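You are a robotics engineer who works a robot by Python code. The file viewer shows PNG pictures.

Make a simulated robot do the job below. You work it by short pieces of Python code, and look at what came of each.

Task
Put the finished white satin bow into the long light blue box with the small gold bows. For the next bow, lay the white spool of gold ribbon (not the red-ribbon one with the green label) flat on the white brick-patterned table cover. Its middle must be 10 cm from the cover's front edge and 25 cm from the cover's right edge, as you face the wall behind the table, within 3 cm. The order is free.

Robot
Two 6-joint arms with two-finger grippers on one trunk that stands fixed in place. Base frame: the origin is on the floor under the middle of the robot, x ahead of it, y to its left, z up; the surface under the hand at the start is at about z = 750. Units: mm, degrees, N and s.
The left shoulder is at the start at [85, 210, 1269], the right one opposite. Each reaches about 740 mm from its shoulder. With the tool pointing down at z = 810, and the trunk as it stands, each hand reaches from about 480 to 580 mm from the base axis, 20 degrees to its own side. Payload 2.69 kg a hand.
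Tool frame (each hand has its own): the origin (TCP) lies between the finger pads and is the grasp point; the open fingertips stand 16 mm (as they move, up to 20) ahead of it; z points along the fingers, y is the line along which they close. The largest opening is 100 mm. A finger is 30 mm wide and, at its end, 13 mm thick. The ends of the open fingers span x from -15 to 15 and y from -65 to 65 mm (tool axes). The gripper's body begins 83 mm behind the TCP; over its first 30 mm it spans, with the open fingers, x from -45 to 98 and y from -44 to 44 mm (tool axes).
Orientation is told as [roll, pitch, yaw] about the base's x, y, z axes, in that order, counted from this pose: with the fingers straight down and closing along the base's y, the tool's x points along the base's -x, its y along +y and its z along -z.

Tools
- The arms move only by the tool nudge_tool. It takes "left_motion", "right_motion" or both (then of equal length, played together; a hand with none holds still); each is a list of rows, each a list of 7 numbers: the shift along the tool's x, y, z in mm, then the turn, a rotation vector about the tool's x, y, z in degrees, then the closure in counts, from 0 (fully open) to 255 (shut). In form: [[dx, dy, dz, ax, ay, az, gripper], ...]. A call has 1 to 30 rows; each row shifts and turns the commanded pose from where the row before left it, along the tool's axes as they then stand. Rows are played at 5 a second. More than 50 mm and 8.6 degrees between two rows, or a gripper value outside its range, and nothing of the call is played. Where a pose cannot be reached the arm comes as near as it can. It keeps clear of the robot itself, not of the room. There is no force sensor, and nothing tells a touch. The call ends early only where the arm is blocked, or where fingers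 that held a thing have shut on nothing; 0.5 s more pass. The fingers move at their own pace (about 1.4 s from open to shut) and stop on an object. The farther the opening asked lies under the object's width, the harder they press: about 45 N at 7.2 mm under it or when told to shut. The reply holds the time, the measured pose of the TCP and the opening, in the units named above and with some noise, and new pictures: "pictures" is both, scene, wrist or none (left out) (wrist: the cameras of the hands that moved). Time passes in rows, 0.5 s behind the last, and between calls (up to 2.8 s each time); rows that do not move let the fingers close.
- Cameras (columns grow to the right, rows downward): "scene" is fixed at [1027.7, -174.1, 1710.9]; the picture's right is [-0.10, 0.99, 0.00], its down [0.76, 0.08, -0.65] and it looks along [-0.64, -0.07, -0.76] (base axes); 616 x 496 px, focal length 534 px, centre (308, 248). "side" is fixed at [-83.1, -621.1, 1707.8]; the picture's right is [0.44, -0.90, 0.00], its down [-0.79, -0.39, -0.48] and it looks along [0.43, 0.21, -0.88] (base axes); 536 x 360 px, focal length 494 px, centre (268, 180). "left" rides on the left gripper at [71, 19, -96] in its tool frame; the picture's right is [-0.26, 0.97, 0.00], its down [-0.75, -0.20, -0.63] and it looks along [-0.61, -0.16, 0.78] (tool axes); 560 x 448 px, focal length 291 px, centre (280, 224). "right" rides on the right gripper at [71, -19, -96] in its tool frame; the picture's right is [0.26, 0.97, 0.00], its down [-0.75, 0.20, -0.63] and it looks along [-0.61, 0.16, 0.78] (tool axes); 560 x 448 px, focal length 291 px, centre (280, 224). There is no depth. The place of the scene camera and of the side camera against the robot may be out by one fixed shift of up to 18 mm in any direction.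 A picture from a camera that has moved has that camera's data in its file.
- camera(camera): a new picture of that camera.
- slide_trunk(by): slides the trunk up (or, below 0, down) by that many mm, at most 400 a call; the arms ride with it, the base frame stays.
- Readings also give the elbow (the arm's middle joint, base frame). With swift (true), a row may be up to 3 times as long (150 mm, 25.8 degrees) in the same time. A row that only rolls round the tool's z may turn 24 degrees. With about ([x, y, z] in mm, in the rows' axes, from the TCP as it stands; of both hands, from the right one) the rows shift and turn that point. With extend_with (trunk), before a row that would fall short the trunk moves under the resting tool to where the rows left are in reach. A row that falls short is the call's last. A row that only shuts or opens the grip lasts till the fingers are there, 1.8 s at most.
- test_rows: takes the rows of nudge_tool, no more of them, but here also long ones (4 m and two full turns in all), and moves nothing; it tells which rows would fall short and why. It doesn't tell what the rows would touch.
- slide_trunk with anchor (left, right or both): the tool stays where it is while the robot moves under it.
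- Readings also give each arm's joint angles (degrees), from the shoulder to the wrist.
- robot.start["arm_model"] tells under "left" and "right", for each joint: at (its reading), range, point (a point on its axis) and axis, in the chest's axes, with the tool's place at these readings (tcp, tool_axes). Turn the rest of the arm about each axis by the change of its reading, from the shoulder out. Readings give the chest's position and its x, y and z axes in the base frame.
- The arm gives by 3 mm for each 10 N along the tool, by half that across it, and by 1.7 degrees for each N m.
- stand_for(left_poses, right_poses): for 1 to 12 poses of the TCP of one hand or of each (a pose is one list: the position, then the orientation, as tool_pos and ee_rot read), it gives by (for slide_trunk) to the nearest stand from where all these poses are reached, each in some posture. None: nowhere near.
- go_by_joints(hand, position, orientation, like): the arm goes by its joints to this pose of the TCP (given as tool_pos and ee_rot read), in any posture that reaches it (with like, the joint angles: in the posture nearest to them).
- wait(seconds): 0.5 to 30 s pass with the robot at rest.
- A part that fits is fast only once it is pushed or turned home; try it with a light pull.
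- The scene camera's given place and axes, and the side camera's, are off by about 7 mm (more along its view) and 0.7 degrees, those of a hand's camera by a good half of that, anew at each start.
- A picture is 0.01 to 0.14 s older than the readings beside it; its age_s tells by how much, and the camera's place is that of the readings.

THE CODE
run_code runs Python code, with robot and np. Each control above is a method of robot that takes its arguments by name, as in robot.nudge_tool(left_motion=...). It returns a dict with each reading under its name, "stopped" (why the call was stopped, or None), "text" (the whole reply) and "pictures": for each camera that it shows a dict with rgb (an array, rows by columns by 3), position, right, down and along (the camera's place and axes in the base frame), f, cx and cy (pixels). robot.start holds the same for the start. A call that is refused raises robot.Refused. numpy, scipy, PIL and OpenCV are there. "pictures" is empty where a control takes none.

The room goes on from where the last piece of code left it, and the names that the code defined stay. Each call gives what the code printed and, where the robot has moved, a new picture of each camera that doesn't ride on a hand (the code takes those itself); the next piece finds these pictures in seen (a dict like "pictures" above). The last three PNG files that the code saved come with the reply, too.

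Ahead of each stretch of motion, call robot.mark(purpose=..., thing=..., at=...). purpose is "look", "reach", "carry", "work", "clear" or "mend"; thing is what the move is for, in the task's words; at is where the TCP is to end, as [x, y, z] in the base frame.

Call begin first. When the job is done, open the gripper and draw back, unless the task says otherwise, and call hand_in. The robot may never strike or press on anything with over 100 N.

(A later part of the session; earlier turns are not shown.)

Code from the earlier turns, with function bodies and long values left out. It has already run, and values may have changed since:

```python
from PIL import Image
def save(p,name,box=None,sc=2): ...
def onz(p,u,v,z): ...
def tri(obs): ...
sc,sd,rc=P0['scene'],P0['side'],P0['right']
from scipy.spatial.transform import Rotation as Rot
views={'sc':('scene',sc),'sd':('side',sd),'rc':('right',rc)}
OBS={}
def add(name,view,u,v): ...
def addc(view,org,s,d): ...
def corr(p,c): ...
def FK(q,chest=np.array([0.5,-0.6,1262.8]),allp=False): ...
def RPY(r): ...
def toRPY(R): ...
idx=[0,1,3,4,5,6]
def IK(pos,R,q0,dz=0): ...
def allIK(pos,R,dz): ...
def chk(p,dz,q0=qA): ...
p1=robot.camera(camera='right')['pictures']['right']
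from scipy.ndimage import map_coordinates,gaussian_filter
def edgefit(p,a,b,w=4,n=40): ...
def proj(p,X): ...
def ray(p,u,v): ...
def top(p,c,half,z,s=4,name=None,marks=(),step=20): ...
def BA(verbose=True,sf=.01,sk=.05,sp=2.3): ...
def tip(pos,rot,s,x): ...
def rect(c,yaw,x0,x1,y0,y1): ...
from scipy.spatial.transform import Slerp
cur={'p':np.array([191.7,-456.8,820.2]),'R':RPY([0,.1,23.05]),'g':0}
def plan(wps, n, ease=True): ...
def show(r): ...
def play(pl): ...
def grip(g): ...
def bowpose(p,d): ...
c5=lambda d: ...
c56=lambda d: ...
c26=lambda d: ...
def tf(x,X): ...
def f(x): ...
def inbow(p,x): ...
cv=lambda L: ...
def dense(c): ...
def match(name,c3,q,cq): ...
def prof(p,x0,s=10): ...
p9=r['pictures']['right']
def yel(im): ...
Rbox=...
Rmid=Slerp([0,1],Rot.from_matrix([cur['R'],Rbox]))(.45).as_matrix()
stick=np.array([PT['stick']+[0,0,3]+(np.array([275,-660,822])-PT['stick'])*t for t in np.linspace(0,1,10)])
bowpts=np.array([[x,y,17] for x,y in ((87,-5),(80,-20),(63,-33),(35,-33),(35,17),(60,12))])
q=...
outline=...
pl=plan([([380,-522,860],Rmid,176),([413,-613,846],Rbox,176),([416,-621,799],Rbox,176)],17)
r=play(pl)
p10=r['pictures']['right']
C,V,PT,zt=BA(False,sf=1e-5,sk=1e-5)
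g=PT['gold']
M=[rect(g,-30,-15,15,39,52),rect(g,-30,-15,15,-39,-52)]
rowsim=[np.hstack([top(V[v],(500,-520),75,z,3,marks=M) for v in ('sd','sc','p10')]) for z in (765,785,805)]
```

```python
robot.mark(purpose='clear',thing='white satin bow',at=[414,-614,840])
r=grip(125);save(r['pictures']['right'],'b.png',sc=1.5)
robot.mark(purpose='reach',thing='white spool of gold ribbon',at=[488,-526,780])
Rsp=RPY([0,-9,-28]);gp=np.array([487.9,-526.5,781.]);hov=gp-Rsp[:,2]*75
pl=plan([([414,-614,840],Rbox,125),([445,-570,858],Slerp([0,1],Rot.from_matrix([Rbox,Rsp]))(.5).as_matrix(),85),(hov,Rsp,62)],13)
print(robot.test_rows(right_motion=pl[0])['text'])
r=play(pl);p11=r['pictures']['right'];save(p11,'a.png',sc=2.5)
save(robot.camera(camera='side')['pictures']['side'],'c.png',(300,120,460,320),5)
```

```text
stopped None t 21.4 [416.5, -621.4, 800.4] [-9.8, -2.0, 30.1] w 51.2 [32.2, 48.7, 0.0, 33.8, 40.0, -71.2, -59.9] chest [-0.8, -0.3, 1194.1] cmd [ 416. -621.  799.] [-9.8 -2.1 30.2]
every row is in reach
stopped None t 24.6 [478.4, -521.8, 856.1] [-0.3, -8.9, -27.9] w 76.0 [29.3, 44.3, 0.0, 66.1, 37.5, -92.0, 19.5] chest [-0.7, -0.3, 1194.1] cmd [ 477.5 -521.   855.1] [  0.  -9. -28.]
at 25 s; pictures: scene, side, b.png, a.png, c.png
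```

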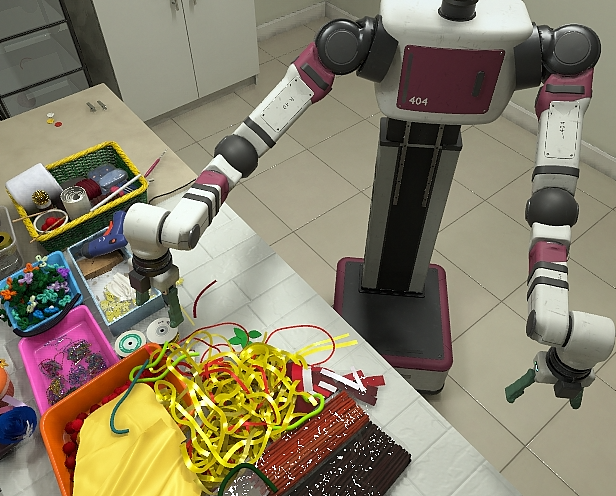

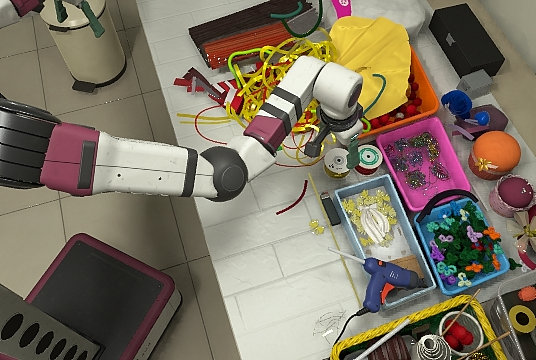

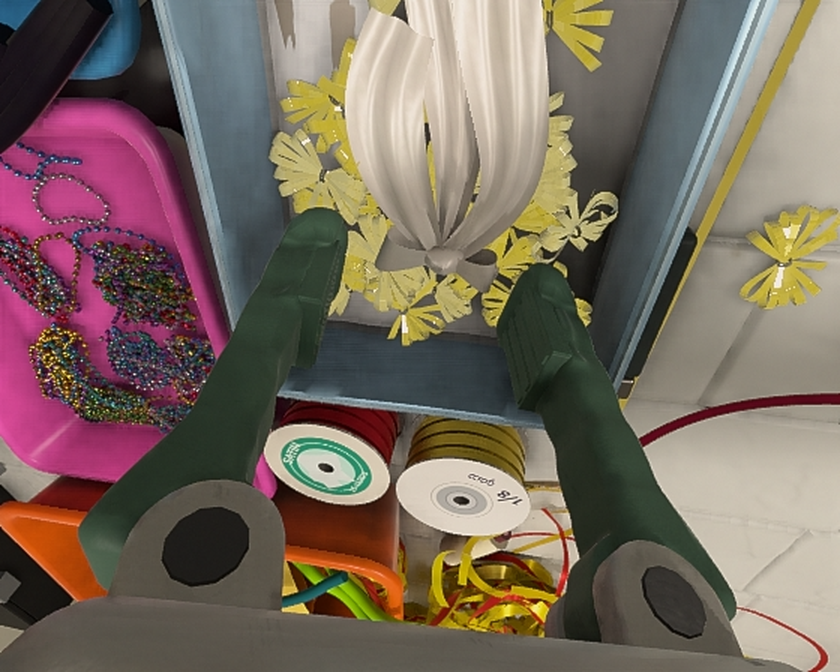

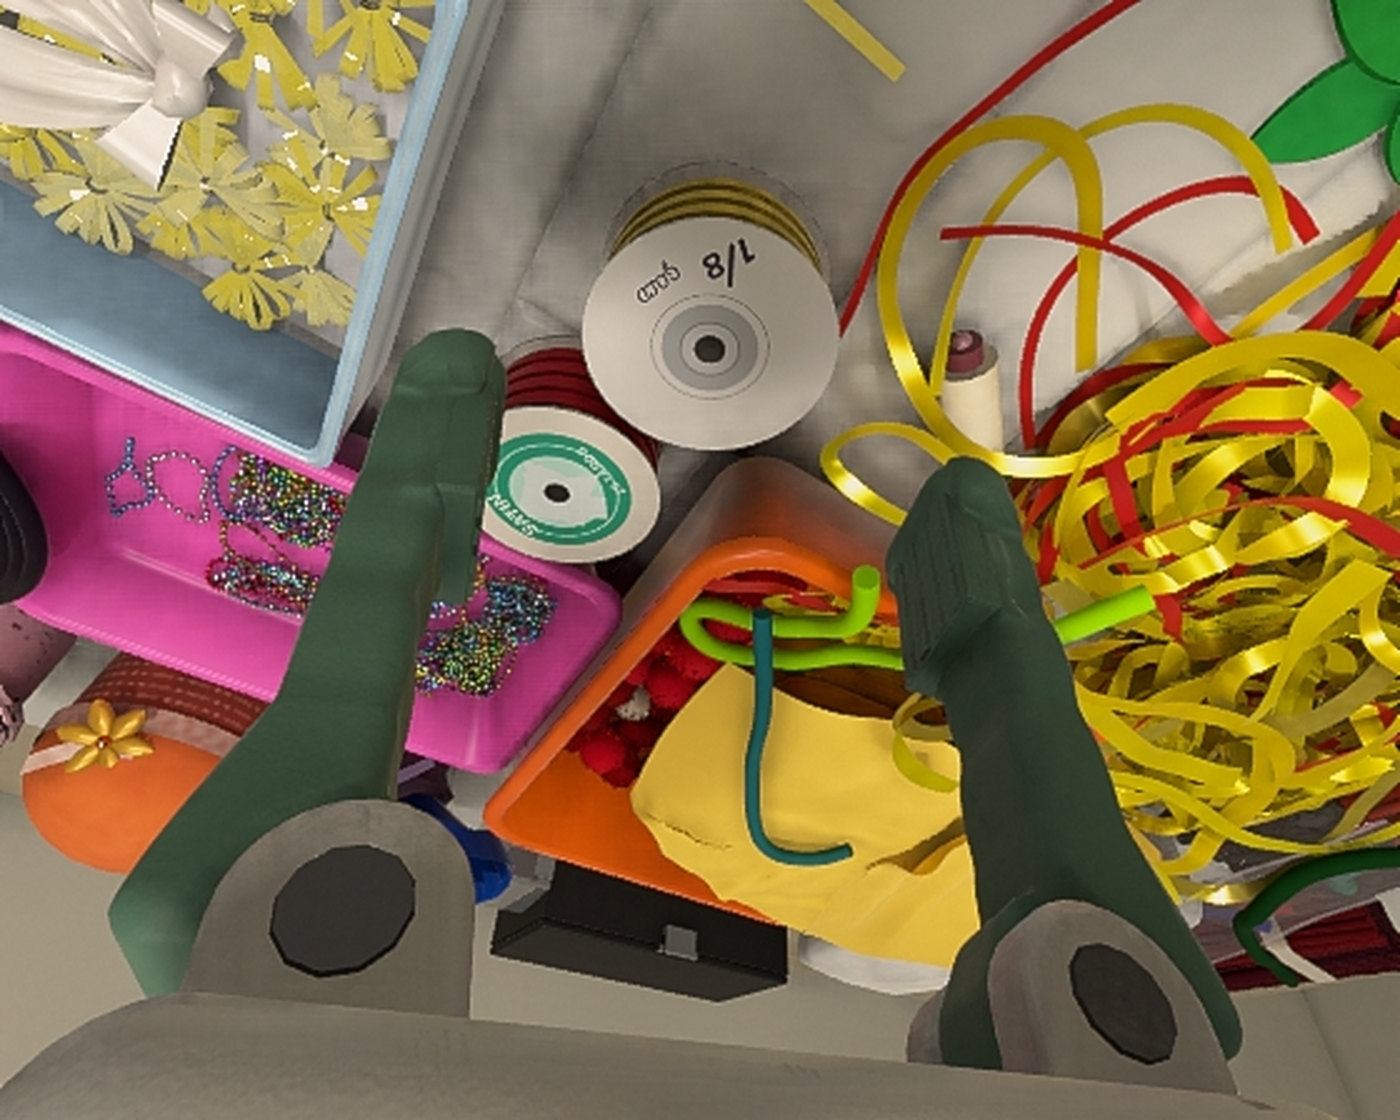

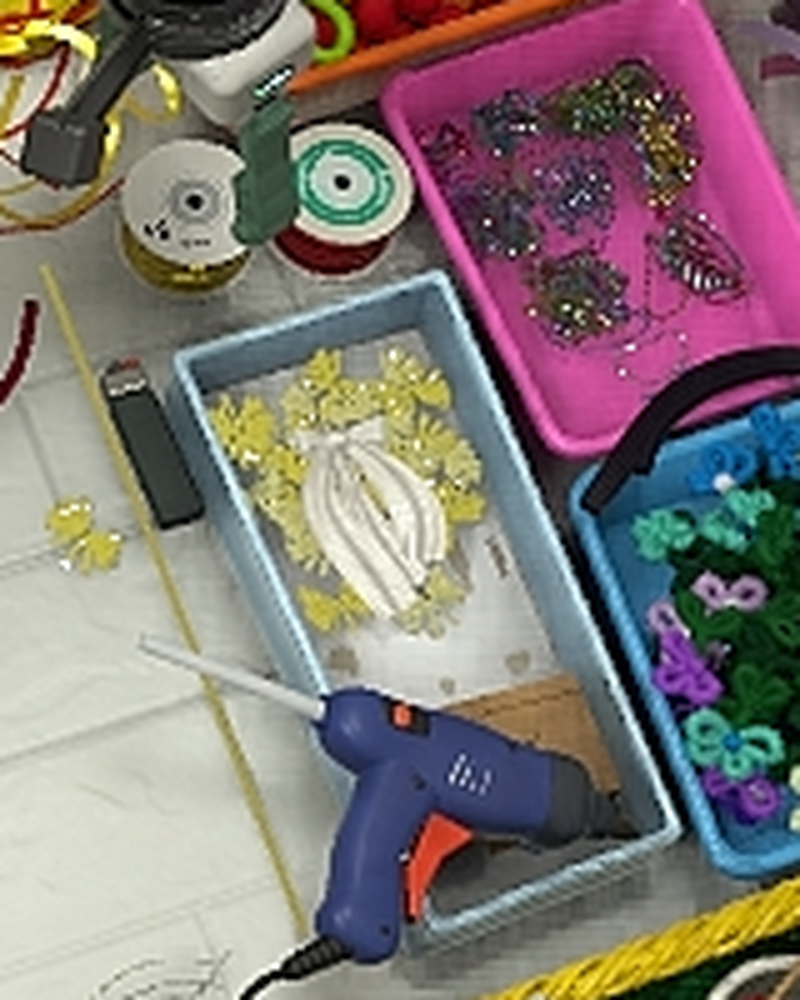

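```python
views['p11']=('right',p11)
addc('p11',(0,0),2.5,{'gold':(710,349),'red':(557,493),'T_strip':(901,75),'bBL':(323,461),'green':(866,574)})
addc('sd',(290,110),12,{'green':(555,228)});addc('sc',(60,220),6,{'green':(640,735)})
C,V,PT,zt=BA(False,sf=1e-5,sk=1e-5)
for k in ('gold','red','bBL','green'): print(k,PT[k],{v:(proj(V[v],PT[k])-uv).round(1).tolist() for v,uv in OBS[k].items()})
def strand(c11,others):
    out=[]
    for uv in np.array(c11)/2.5:
        zs=np.arange(745,840,.5);e=np.zeros(len(zs))
        for v,c in others:
            D=dense(np.array(c));e+=np.array([np.min(np.linalg.norm(D-proj(V[v],onz(V['p11'],*uv,z)),axis=1)) for z in zs])**2
        k=np.argmin(e);out.append(onz(V['p11'],*uv,zs[k]));print('  ',out[-1],round(e[k],1))
    return np.array(out)
csd=lambda L:[(290+u/12,110+v/12) for u,v in L]
print('A');SA=strand([(940,455),(890,428),(845,437),(826,465),(850,492),(895,516)],[('sd',csd([(430,178),(490,260),(530,330),(542,388),(490,405),(430,375),(400,300),(370,210)]))])
print('B');SB=strand([(960,148),(910,205),(887,280),(897,345),(930,410),(975,452)],[('sd',csd([(85,570),(150,645),(230,660),(320,605),(375,510),(390,400),(375,290),(320,215)]))])
g=PT['gold']
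for yaw in (-45,-35,-28,-20,-12):
    Rz=RPY([0,0,yaw]);print(yaw,'A',((SA-g)@Rz)[:,:2].round(0).tolist(),'B',((SB-g)@Rz)[1:,:2].round(0).tolist())
rim=np.array([onz(V['p11'],u/2.5,v/2.5,g[2]) for u,v in [(583,325),(710,216),(839,340),(715,451)]]);print(np.linalg.norm(rim-g,axis=1))
# cover edges
fe,_=edgefit(sc,(210,187),(330,307),w=3);re,o=edgefit(sc,(130+490/7,160+164/7),(130+170/7,160+323/7),w=1.5,n=25)
FE=np.array([onz(V['sc'],*uv,zt) for uv in fe])[:,:2];RE=np.array([onz(V['sc'],*uv,zt) for uv in re])[:,:2]
def line(P):
    m=P.mean(0);d=np.linalg.svd(P-m)[2][0];d*=np.sign(d[0]);return m,d,np.abs((P-m)@[-d[1],d[0]]).max()
f2e,_=edgefit(p1,(916/2.5,4),(858/2.5,1040/2.5));FE2=np.array([onz(V['p1'],*uv,zt) for uv in f2e[:30]])[:,:2]
for n,Pp in (('front sc',FE),('front hand',FE2),('right',RE)):
    m,d,e=line(Pp);print(n,m,np.degrees(np.arctan2(d[1],d[0])).round(2),round(e,1),'x-y',(m[0]-m[1]).round(1),'x+y',m.sum().round(1))
mf,df,_=line(FE2);mr,dr,_=line(RE);nf=np.array([df[1],-df[0]]);nr=np.array([-dr[1],dr[0]])
T=np.linalg.solve(np.array([nf,nr]),[nf@mf+100,nr@mr+250]);print('target',T)
circ=[T+32*np.array([np.cos(a),np.sin(a)]) for a in np.linspace(0,6.28,30)]
top(V['sc'],(170,-520),220,zt,2.5,'a.png',[circ,[mf-df*300,mf+df*300],[mr-dr*150,mr+dr*300]],step=40);
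```

```text
{'scene': array([-0.5, 10.8, -8.5,  0.7,  0.1,  0.1]), 'side': array([13. , -2.4,  3.6,  0.1,  0.1, -0.3]), 'right': array([-2.4,  2.8, -1.4, -0. ,  0.2, -0.3]), 'lens': array([-0., -0., -0., -0.,  0.,  0.])} {'rc': array([-0. ,  0. ,  0. ,  0. ,  0. , -0.1]), 'p1': array([ 0.3, -0.2, -0.7, -0. ,  0. ,  0. ]), 'p2': array([-0.1,  0.7,  0.3,  0. , -0. ,  0. ]), 'p3': array([ 0. , -0.3,  0.4, -0. , -0. ,  0. ]), 'p10': array([-0. ,  0.3, -0.5, -0. ,  0. , -0. ]), 'p9': array([ 0. , -0.1,  0.8,  0. ,  0. ,  0. ]), 'p11': array([-0.3, -0.2, -0.3,  0. , -0. , -0. ])} zt 747.6 +- 1.3 cost 61.290302249163354
gold [ 489. -527.  782.] {'sc': [0.2, 0.2], 'sd': [-0.0, 0.1], 'rc': [-0.1, 0.1], 'p1': [-0.4, -0.2], 'p2': [-0.1, -0.5], 'p10': [-0.1, 0.5], 'p11': [0.2, -0.1]}
red [ 525.9 -581.1  783.8] {'sc': [0.1, 0.1], 'sd': [0.0, 0.2], 'rc': [-0.1, -0.0], 'p1': [0.2, 0.1], 'p10': [-0.1, 0.1], 'p9': [-0.2, -0.2], 'p11': [0.1, -0.1]}
bBL [ 495.4 -635.4  793.4] {'sc': [-0.0, 0.1], 'sd': [-0.2, 0.4], 'rc': [0.6, 0.3], 'p11': [-0.4, 0.1]}
green [ 536.5 -496.1  819.3] {'p11': [-0.1, 0.1], 'sd': [-0.0, 0.1], 'sc': [0.3, 0.0]}
A
   [ 532.1 -472.3  783.5] 0.0
   [ 517.6 -485.5  787. ] 0.0
   [ 518.  -497.1  787.5] 0.0
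   [ 488.5 -502.2  832. ] 0.0
   [ 529.2 -497.4  796.5] 0.0
   [ 537.7 -486.4  799. ] 0.0
B
   [ 469. -462.  745.] 0.1
   [ 480.2 -473.9  745. ] 0.2
   [ 493.8 -481.5  755.5] 0.0
   [ 507.3 -480.7  765.5] 0.0
   [ 529.9 -472.2  766. ] 0.0
   [ 553.7 -457.5  759.5] 0.0
-45 A [[8.0, 69.0], [9.0, 49.0], [1.0, 42.0], [18.0, 17.0], [-8.0, 49.0], [-6.0, 63.0]] B [[44.0, 31.0], [29.0, 36.0], [20.0, 46.0], [10.0, 68.0], [3.0, 95.0]]
-35 A [[-4.0, 69.0], [0.0, 50.0], [-7.0, 41.0], [15.0, 20.0], [-16.0, 47.0], [-17.0, 61.0]] B [[38.0, 38.0], [22.0, 40.0], [12.0, 48.0], [-2.0, 68.0], [-13.0, 94.0]]
-28 A [[-12.0, 68.0], [-6.0, 50.0], [-12.0, 40.0], [12.0, 22.0], [-22.0, 45.0], [-24.0, 59.0]] B [[33.0, 43.0], [17.0, 42.0], [6.0, 49.0], [-10.0, 68.0], [-24.0, 92.0]]
-20 A [[-22.0, 66.0], [-13.0, 49.0], [-17.0, 38.0], [9.0, 23.0], [-28.0, 41.0], [-32.0, 55.0]] B [[26.0, 47.0], [11.0, 44.0], [-1.0, 50.0], [-20.0, 65.0], [-37.0, 87.0]]
-12 A [[-31.0, 62.0], [-19.0, 46.0], [-22.0, 35.0], [6.0, 24.0], [-33.0, 37.0], [-39.0, 50.0]] B [[20.0, 50.0], [5.0, 45.0], [-8.0, 49.0], [-29.0, 62.0], [-49.0, 81.0]]
[31.4 31.9 31.1 32. ]
front sc [ 207.  -354.6] 44.93 0.5 x-y 561.6 x+y -147.5
front hand [ 201.5 -360.5] 44.82 0.5 x-y 562.0 x+y -159.1
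right [  57.8 -617.9] -45.04 0.8 x-y 675.7 x+y -560.1
target [ 248.3 -454.9]
at 25 s; pictures: a.png
```

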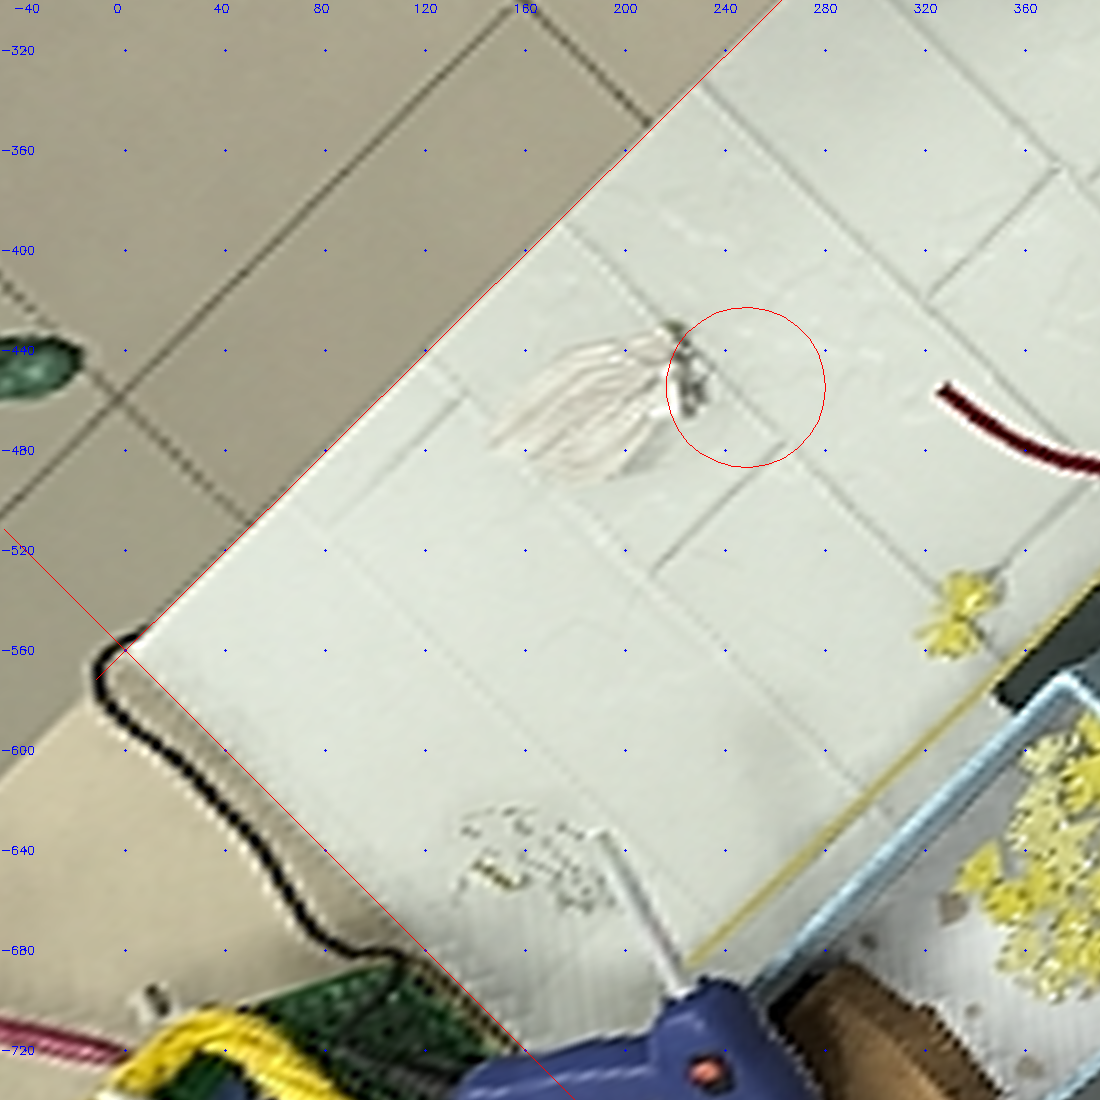

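```python
Rsp=RPY([0,-9,-20]);gp=np.array([488.7,-526.8,783.])+RPY([0,0,-20])[:,0]*2.5-[.7,-.6,0]
pl=plan([(gp-Rsp[:,2]*35,Rsp,62),(gp,Rsp,62)],8)
print(robot.test_rows(right_motion=pl[0])['text'])
r=play(pl);p12=r['pictures']['right'];save(p12,'a.png',sc=2.5);print(r['chest axes'])
```

```text
every row is in reach
stopped None t 26.6 [487.4, -524.9, 782.8] [0.1, -8.9, -20.3] w 76.0 [37.0, 38.3, 0.0, 38.0, 33.7, -74.1, 0.5] chest [-0.9, -0.4, 1194.1] cmd [ 485.7 -525.3  783. ] [  0.  -9. -20.]
[[1.0, 0.0, -0.0001], [0.0, 1.0, 0.0002], [0.0001, -0.0002, 1.0]]
at 27 s; pictures: scene, side, a.png
```

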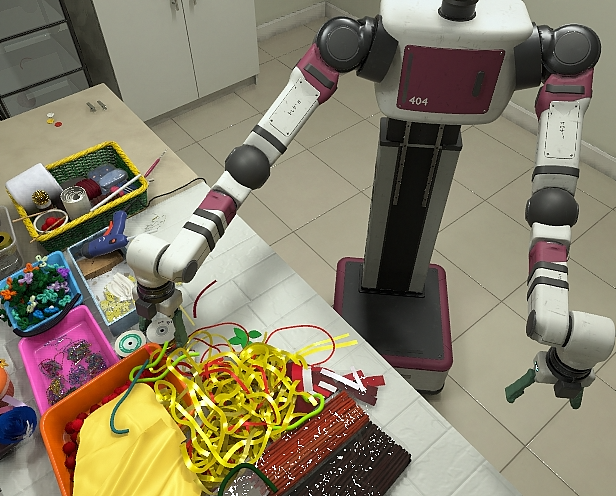

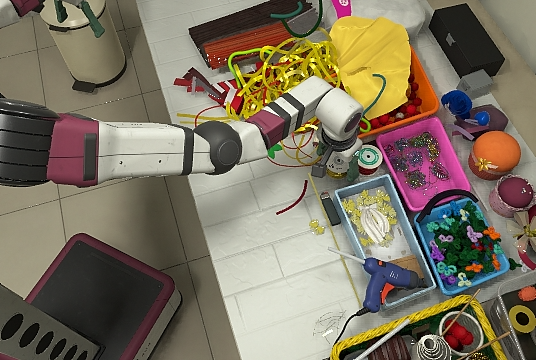

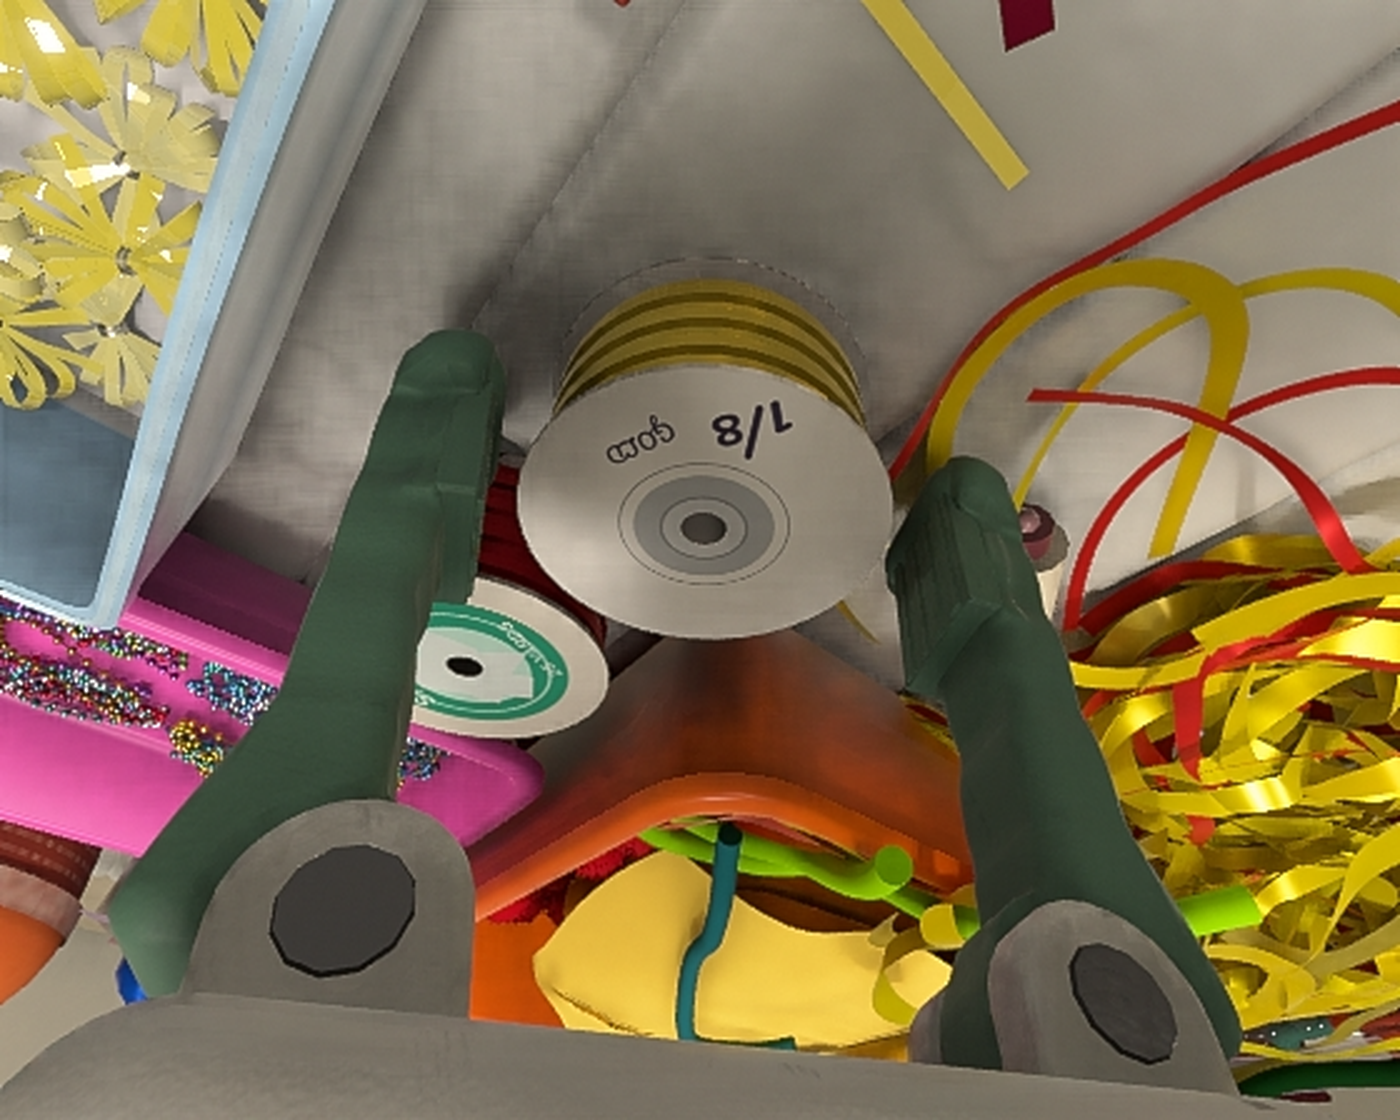

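```python
r=grip(114);p13=r['pictures']['right'];save(p13,'a.png',sc=2);rg=r
# place: same lean, yaw turned so that the hand camera stays clear of the robot
Rtg=RPY([0,-9,-35])
off=np.array([488.7,-526.8,783.])-gp
tp=np.array([T[0],T[1],783.])-Rot.from_euler('z',-15,degrees=True).apply(off)
up=gp-Rsp[:,2]*42
Rm=RPY([0,-9,-28])
plc=plan([(up,Rsp,114),([430,-485,842],RPY([0,-9,-23]),114),([300,-458,828],RPY([0,-9,-33]),114),(tp+[2,0,22],Rtg,114),(tp,Rtg,114)],17)
q=np.array(r['right_joint angles'])
for P,R in zip(plc[1],plc[2]):
    q,e=IK(P,R,q,-69);print(P,q[idx].round(0),round(e,1),'box corner',np.linalg.norm((P-PT['bFL'])[:2]).round(0))
print(robot.test_rows(right_motion=plc[0])['text'])
```

```text
stopped None t 27.9 [487.7, -525.1, 783.2] [0.2, -8.8, -19.7] w 62.7 [37.2, 38.4, 0.0, 37.6, 33.8, -74.1, -0.2] chest [-0.7, -0.4, 1194.1] cmd [ 485.7 -525.3  783. ] [  0.  -9. -20.]
[ 485.5 -525.3  789.7] [ 35.  39.  43.  34. -76.   2.] 0.0 box corner 81.0
[ 484.1 -524.8  806.3] [ 33.  40.  50.  35. -81.   5.] 0.0 box corner 80.0
[ 479.6 -523.2  824.2] [ 30.  42.  58.  37. -85.   8.] 0.0 box corner 76.0
[ 468.7 -514.1  833.1] [ 26.  43.  68.  38. -89.  13.] 0.0 box corner 70.0
[ 449.8 -497.5  839.6] [ 19.  44.  80.  40. -93.  21.] 0.0 box corner 67.0
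[ 429.7 -484.9  842. ] [ 14.  45.  90.  42. -95.  26.] 0.0 box corner 68.0
[ 410.2 -478.4  841.5] [  9.  47.  96.  43. -96.  31.] 0.0 box corner 71.0
[ 389.1 -472.9  840.2] [  4.  48. 103.  44. -95.  36.] 0.0 box corner 79.0
[ 367.1 -468.3  838.1] [ -1.  50. 108.  45. -94.  41.] 0.0 box corner 91.0
[ 344.8 -464.4  835.3] [ -6.  52. 113.  46. -92.  45.] 0.0 box corner 106.0
[ 322.6 -461.   832. ] [-11.  53. 117.  46. -90.  49.] 0.0 box corner 123.0
[ 301.3 -458.2  828.3] [-17.  55. 121.  45. -87.  53.] 0.0 box corner 140.0
[ 277.4 -455.4  822.6] [-22.  56. 124.  44. -84.  55.] 0.0 box corner 161.0
[ 255.  -453.3  813.3] [-27.  55. 125.  42. -81.  56.] 0.0 box corner 181.0
[ 246.9 -452.7  800.2] [-28.  52. 124.  39. -80.  54.] 0.0 box corner 188.0
[ 245.8 -452.7  787.1] [-27.  48. 122.  37. -80.  51.] 0.0 box corner 189.0
[ 245.8 -452.7  783. ] [-27.  47. 121.  36. -80.  50.] 0.0 box corner 189.0
every row is in reach
at 28 s; pictures: scene, side, a.png
```

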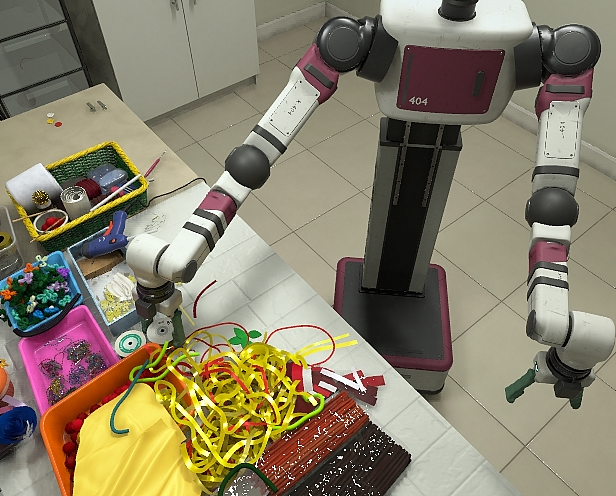

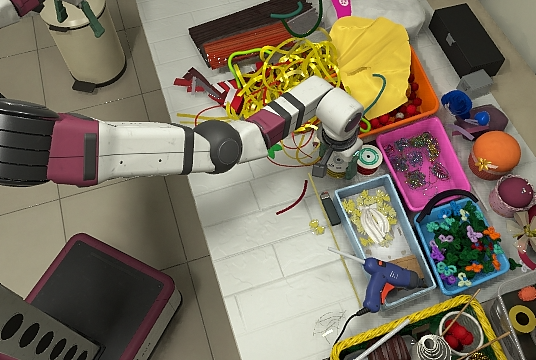

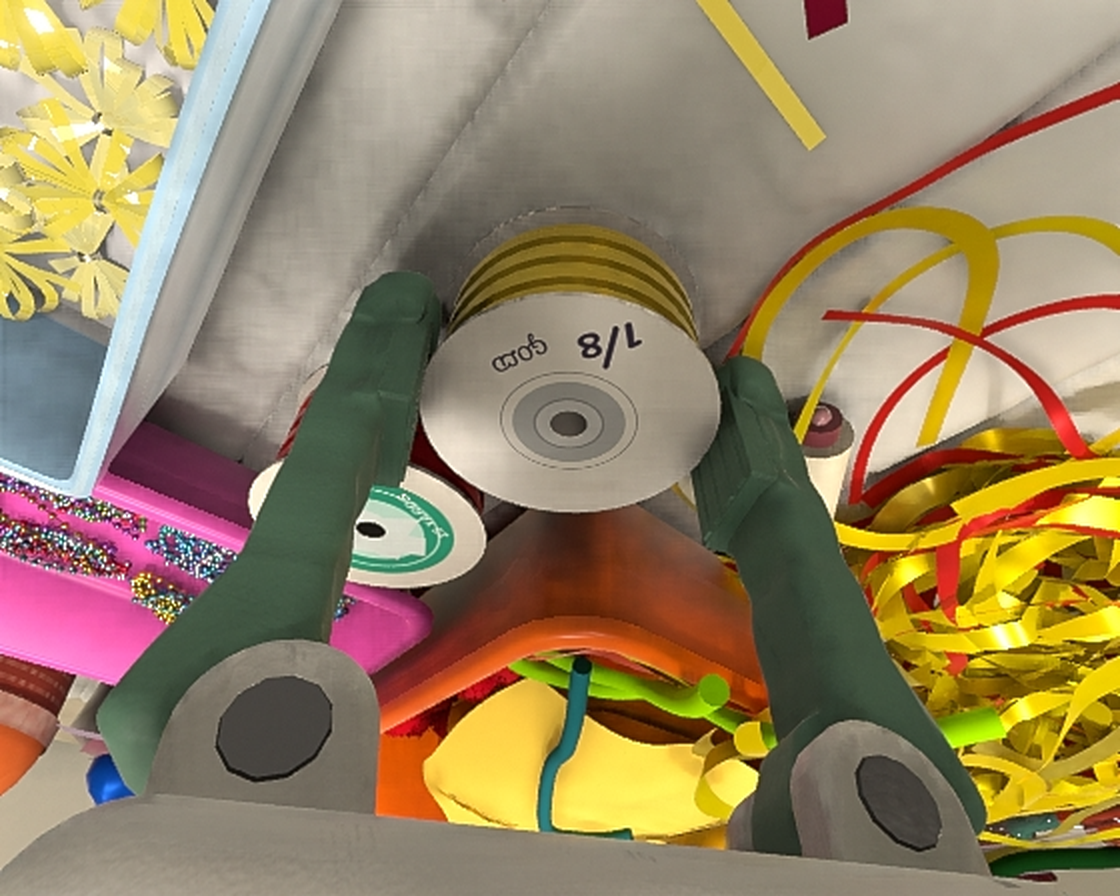

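```python
tp=np.array([T[0],T[1],782.5])-off
plc=plan([(up,Rsp,114),([430,-485,842],Rsp,114),([300,-458,828],Rsp,114),(tp+[2,0,22],Rsp,114),(tp,Rsp,114)],18)
t=robot.test_rows(right_motion=plc[0])['text'];print(t)
if 'every row' in t:
    robot.mark(purpose='carry',thing='white spool of gold ribbon',at=[float(x) for x in tp.round(0)])
    r=play(plc);p14=r['pictures']['right'];save(p14,'a.png',sc=2);print(r['chest axes'])
    save(robot.camera(camera='scene')['pictures']['scene'],'c.png',(175,190,275,285),10)
```

```text
every row is in reach
stopped None t 31.9 [245.8, -453.2, 783.0] [-0.2, -8.9, -19.7] w 62.7 [-28.0, 50.3, 0.0, 120.3, 40.2, -76.3, 35.5] chest [-1.2, 1.5, 1191.4] cmd [ 245.3 -453.5  782.5] [  0.  -9. -20.]
[[1.0, 0.0, 0.0004], [0.0, 1.0, -0.0006], [-0.0004, 0.0006, 1.0]]
at 32 s; pictures: scene, side, a.png, c.png
```

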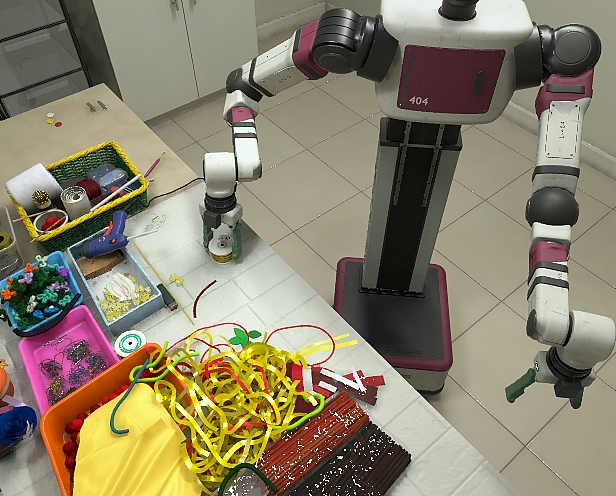

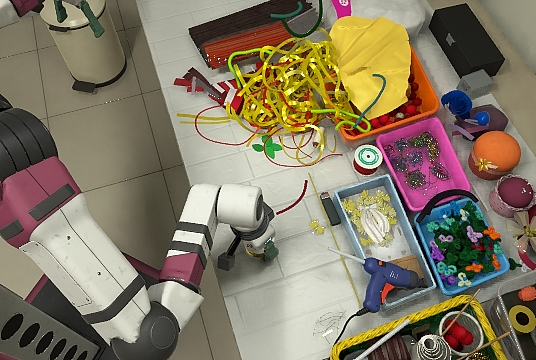

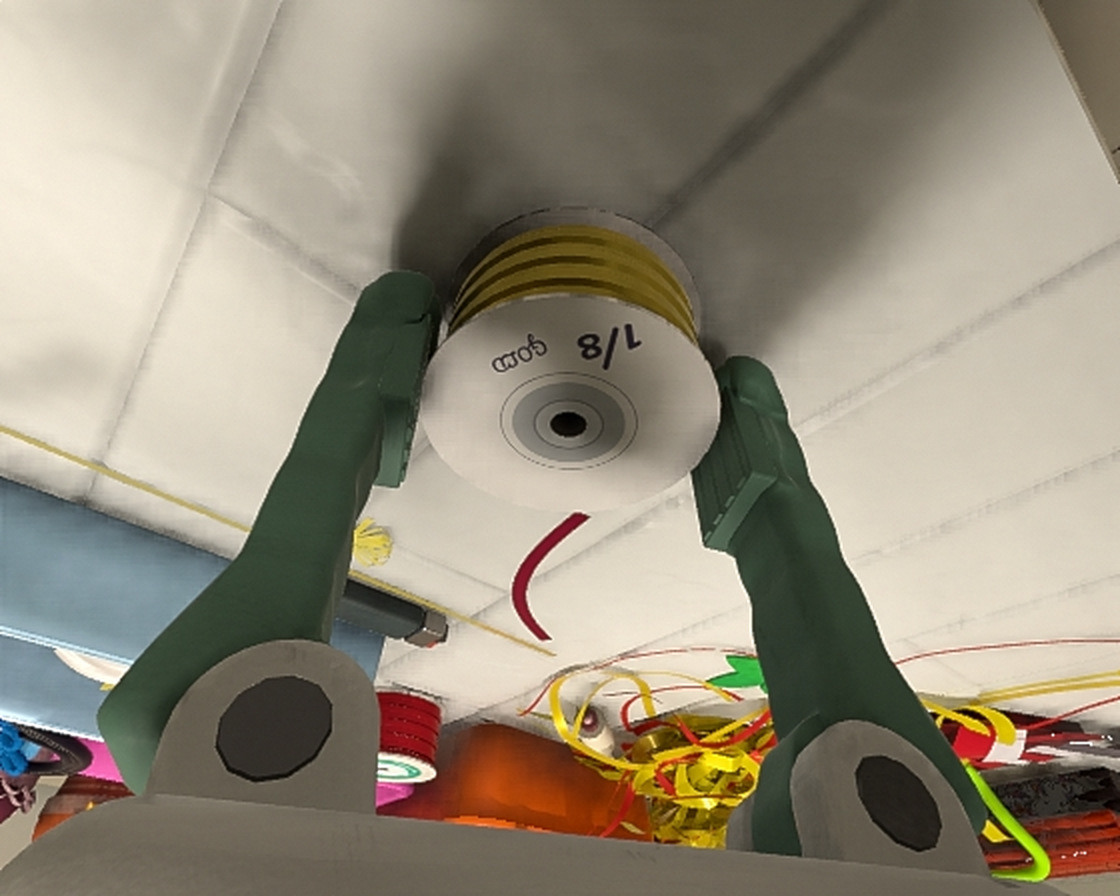

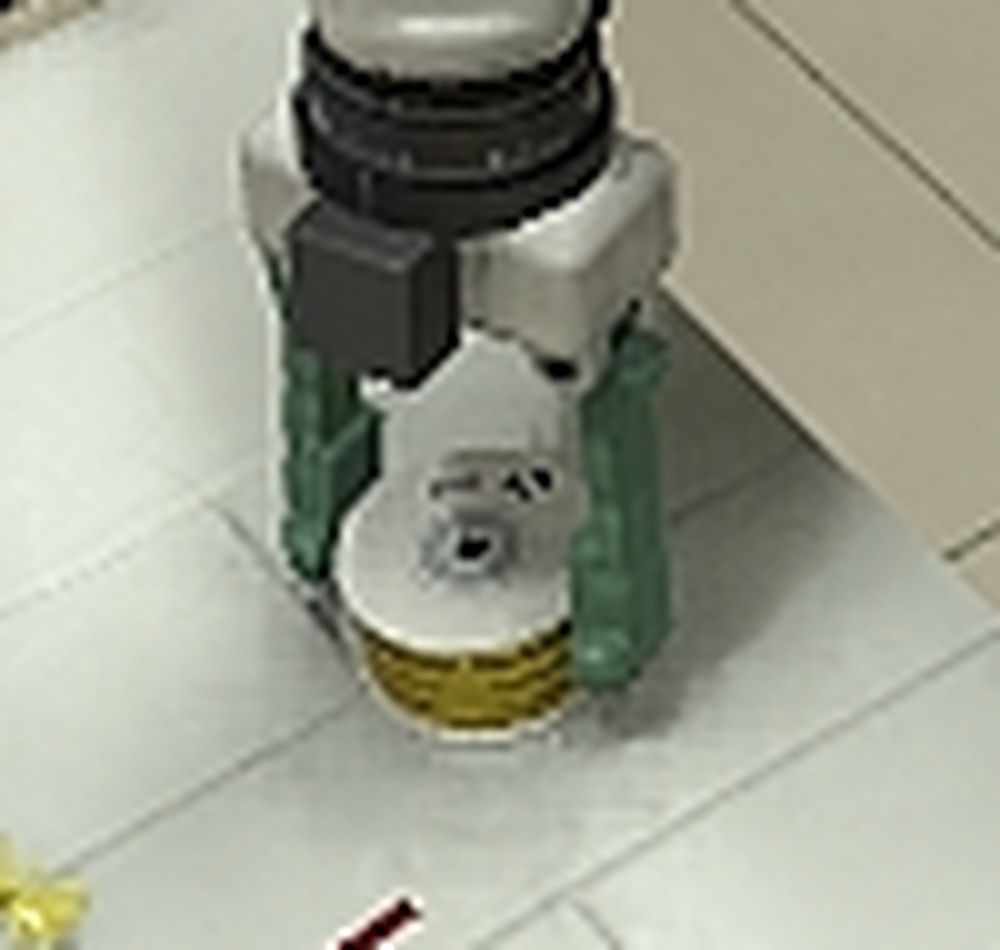

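```python
X,e=tri([(V['sc'],175+47.2,190+54.6),(corr(p14,C['right']),568/2,424/2)]);print(X,e,'from front',nf@(X[:2]-mf),'from right',nr@(X[:2]-mr))
cur['g']=0
plr=plan([(tp+[3,0,45],Rsp,0),([310,-460,895],Rsp,0)],7)
cur['g']=114
q=np.array(r['right_joint angles'])
for P,R in zip(plr[1],plr[2]):
    q,e=IK(P,R,q,-71);print(P,q[idx].round(0),round(e,1))
print(robot.test_rows(right_motion=plr[0])['text'])
```

```text
[ 248.4 -453.2  783.5] [0.4, 0.4] from front 98.8151737761557 from right 251.26006894407328
[ 245.4 -453.5  790.3] [-29.  53. 122.  41. -76.  38.] 0.0
[ 246.5 -453.5  810.1] [-31.  59. 126.  45. -74.  42.] 0.0
[ 250.5 -453.6  837.1] [-34.  69. 129.  49. -70.  49.] 0.0
[ 264.9 -455.   861.3] [-34.  79. 131.  55. -65.  55.] 0.0
[ 288.1 -457.6  881.8] [-30.  84. 130.  60. -66.  56.] 0.0
[ 304.9 -459.4  892.3] [-24.  83. 128.  63. -70.  54.] 0.0
[ 310. -460.  895.] [-23.  82. 127.  64. -72.  53.] 0.0
every row is in reach
at 32 s; pictures: scene, side
```

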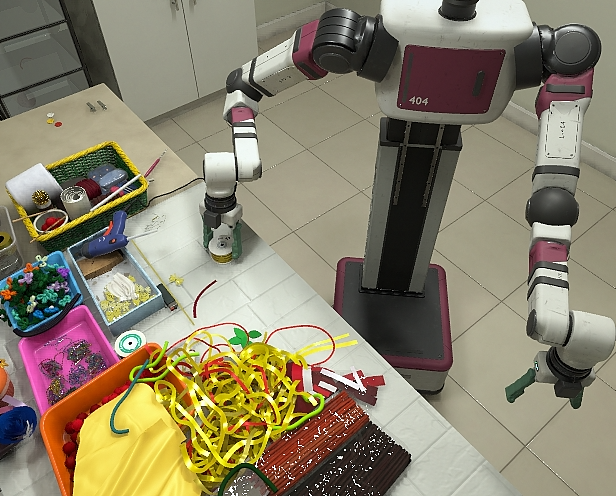

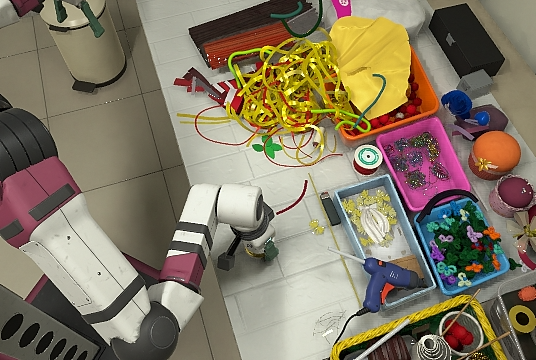

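```python
robot.mark(purpose='clear',thing='white spool of gold ribbon',at=[310,-460,895])
r=play(([[0,0,0,0,0,0,40]]+plr[0],)+plr[1:]);p15=r['pictures']['right'];save(p15,'a.png',sc=2)
e1=robot.camera(camera='scene')['pictures']['scene'];e2=robot.camera(camera='side')['pictures']['side']
Image.fromarray(np.hstack([sc['rgb'][130:496,0:330],e1['rgb'][130:496,0:330]]).astype(np.uint8)).resize((1650,915),Image.LANCZOS).save('b.png')
Image.fromarray(np.hstack([sd['rgb'][:,226:],e2['rgb'][:,226:]]).astype(np.uint8)).resize((1550,900),Image.LANCZOS).save('c.png')
def dark(p,q,X,w):
    u,v=proj(q,X);g=p['rgb'].astype(float).mean(2);u0,v0=int(u)-w,int(v)-w;a=g[v0:v0+2*w+1,u0:u0+2*w+1];m=np.clip(a.min()+45-a,0,None);yy,xx=np.mgrid[:2*w+1,:2*w+1]
    return u0+.5+(m*xx).sum()/m.sum(),v0+.5+(m*yy).sum()/m.sum()
q15=corr(p15,C['right'])
X2,e=tri([(V['sc'],*dark(e1,V['sc'],X,3)),(q15,*dark(p15,q15,X,12))]);print(X2,e,'from front',nf@(X2[:2]-mf),'from right',nr@(X2[:2]-mr))
```

```text
stopped None t 34.6 [309.6, -459.1, 896.0] [-0.2, -8.9, -20.2] w 99.9 [-22.0, 81.4, 0.0, 127.4, 64.0, -72.4, 53.3] chest [0.6, -0.7, 1192.1] cmd [ 310. -460.  895.] [  0.  -9. -20.]
[ 250.3 -453.1  784.8] [0.4, 0.4] from front 100.08342237498498 from right 252.6752521159226
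at 35 s; pictures: scene, side, a.png, b.png, c.png
```

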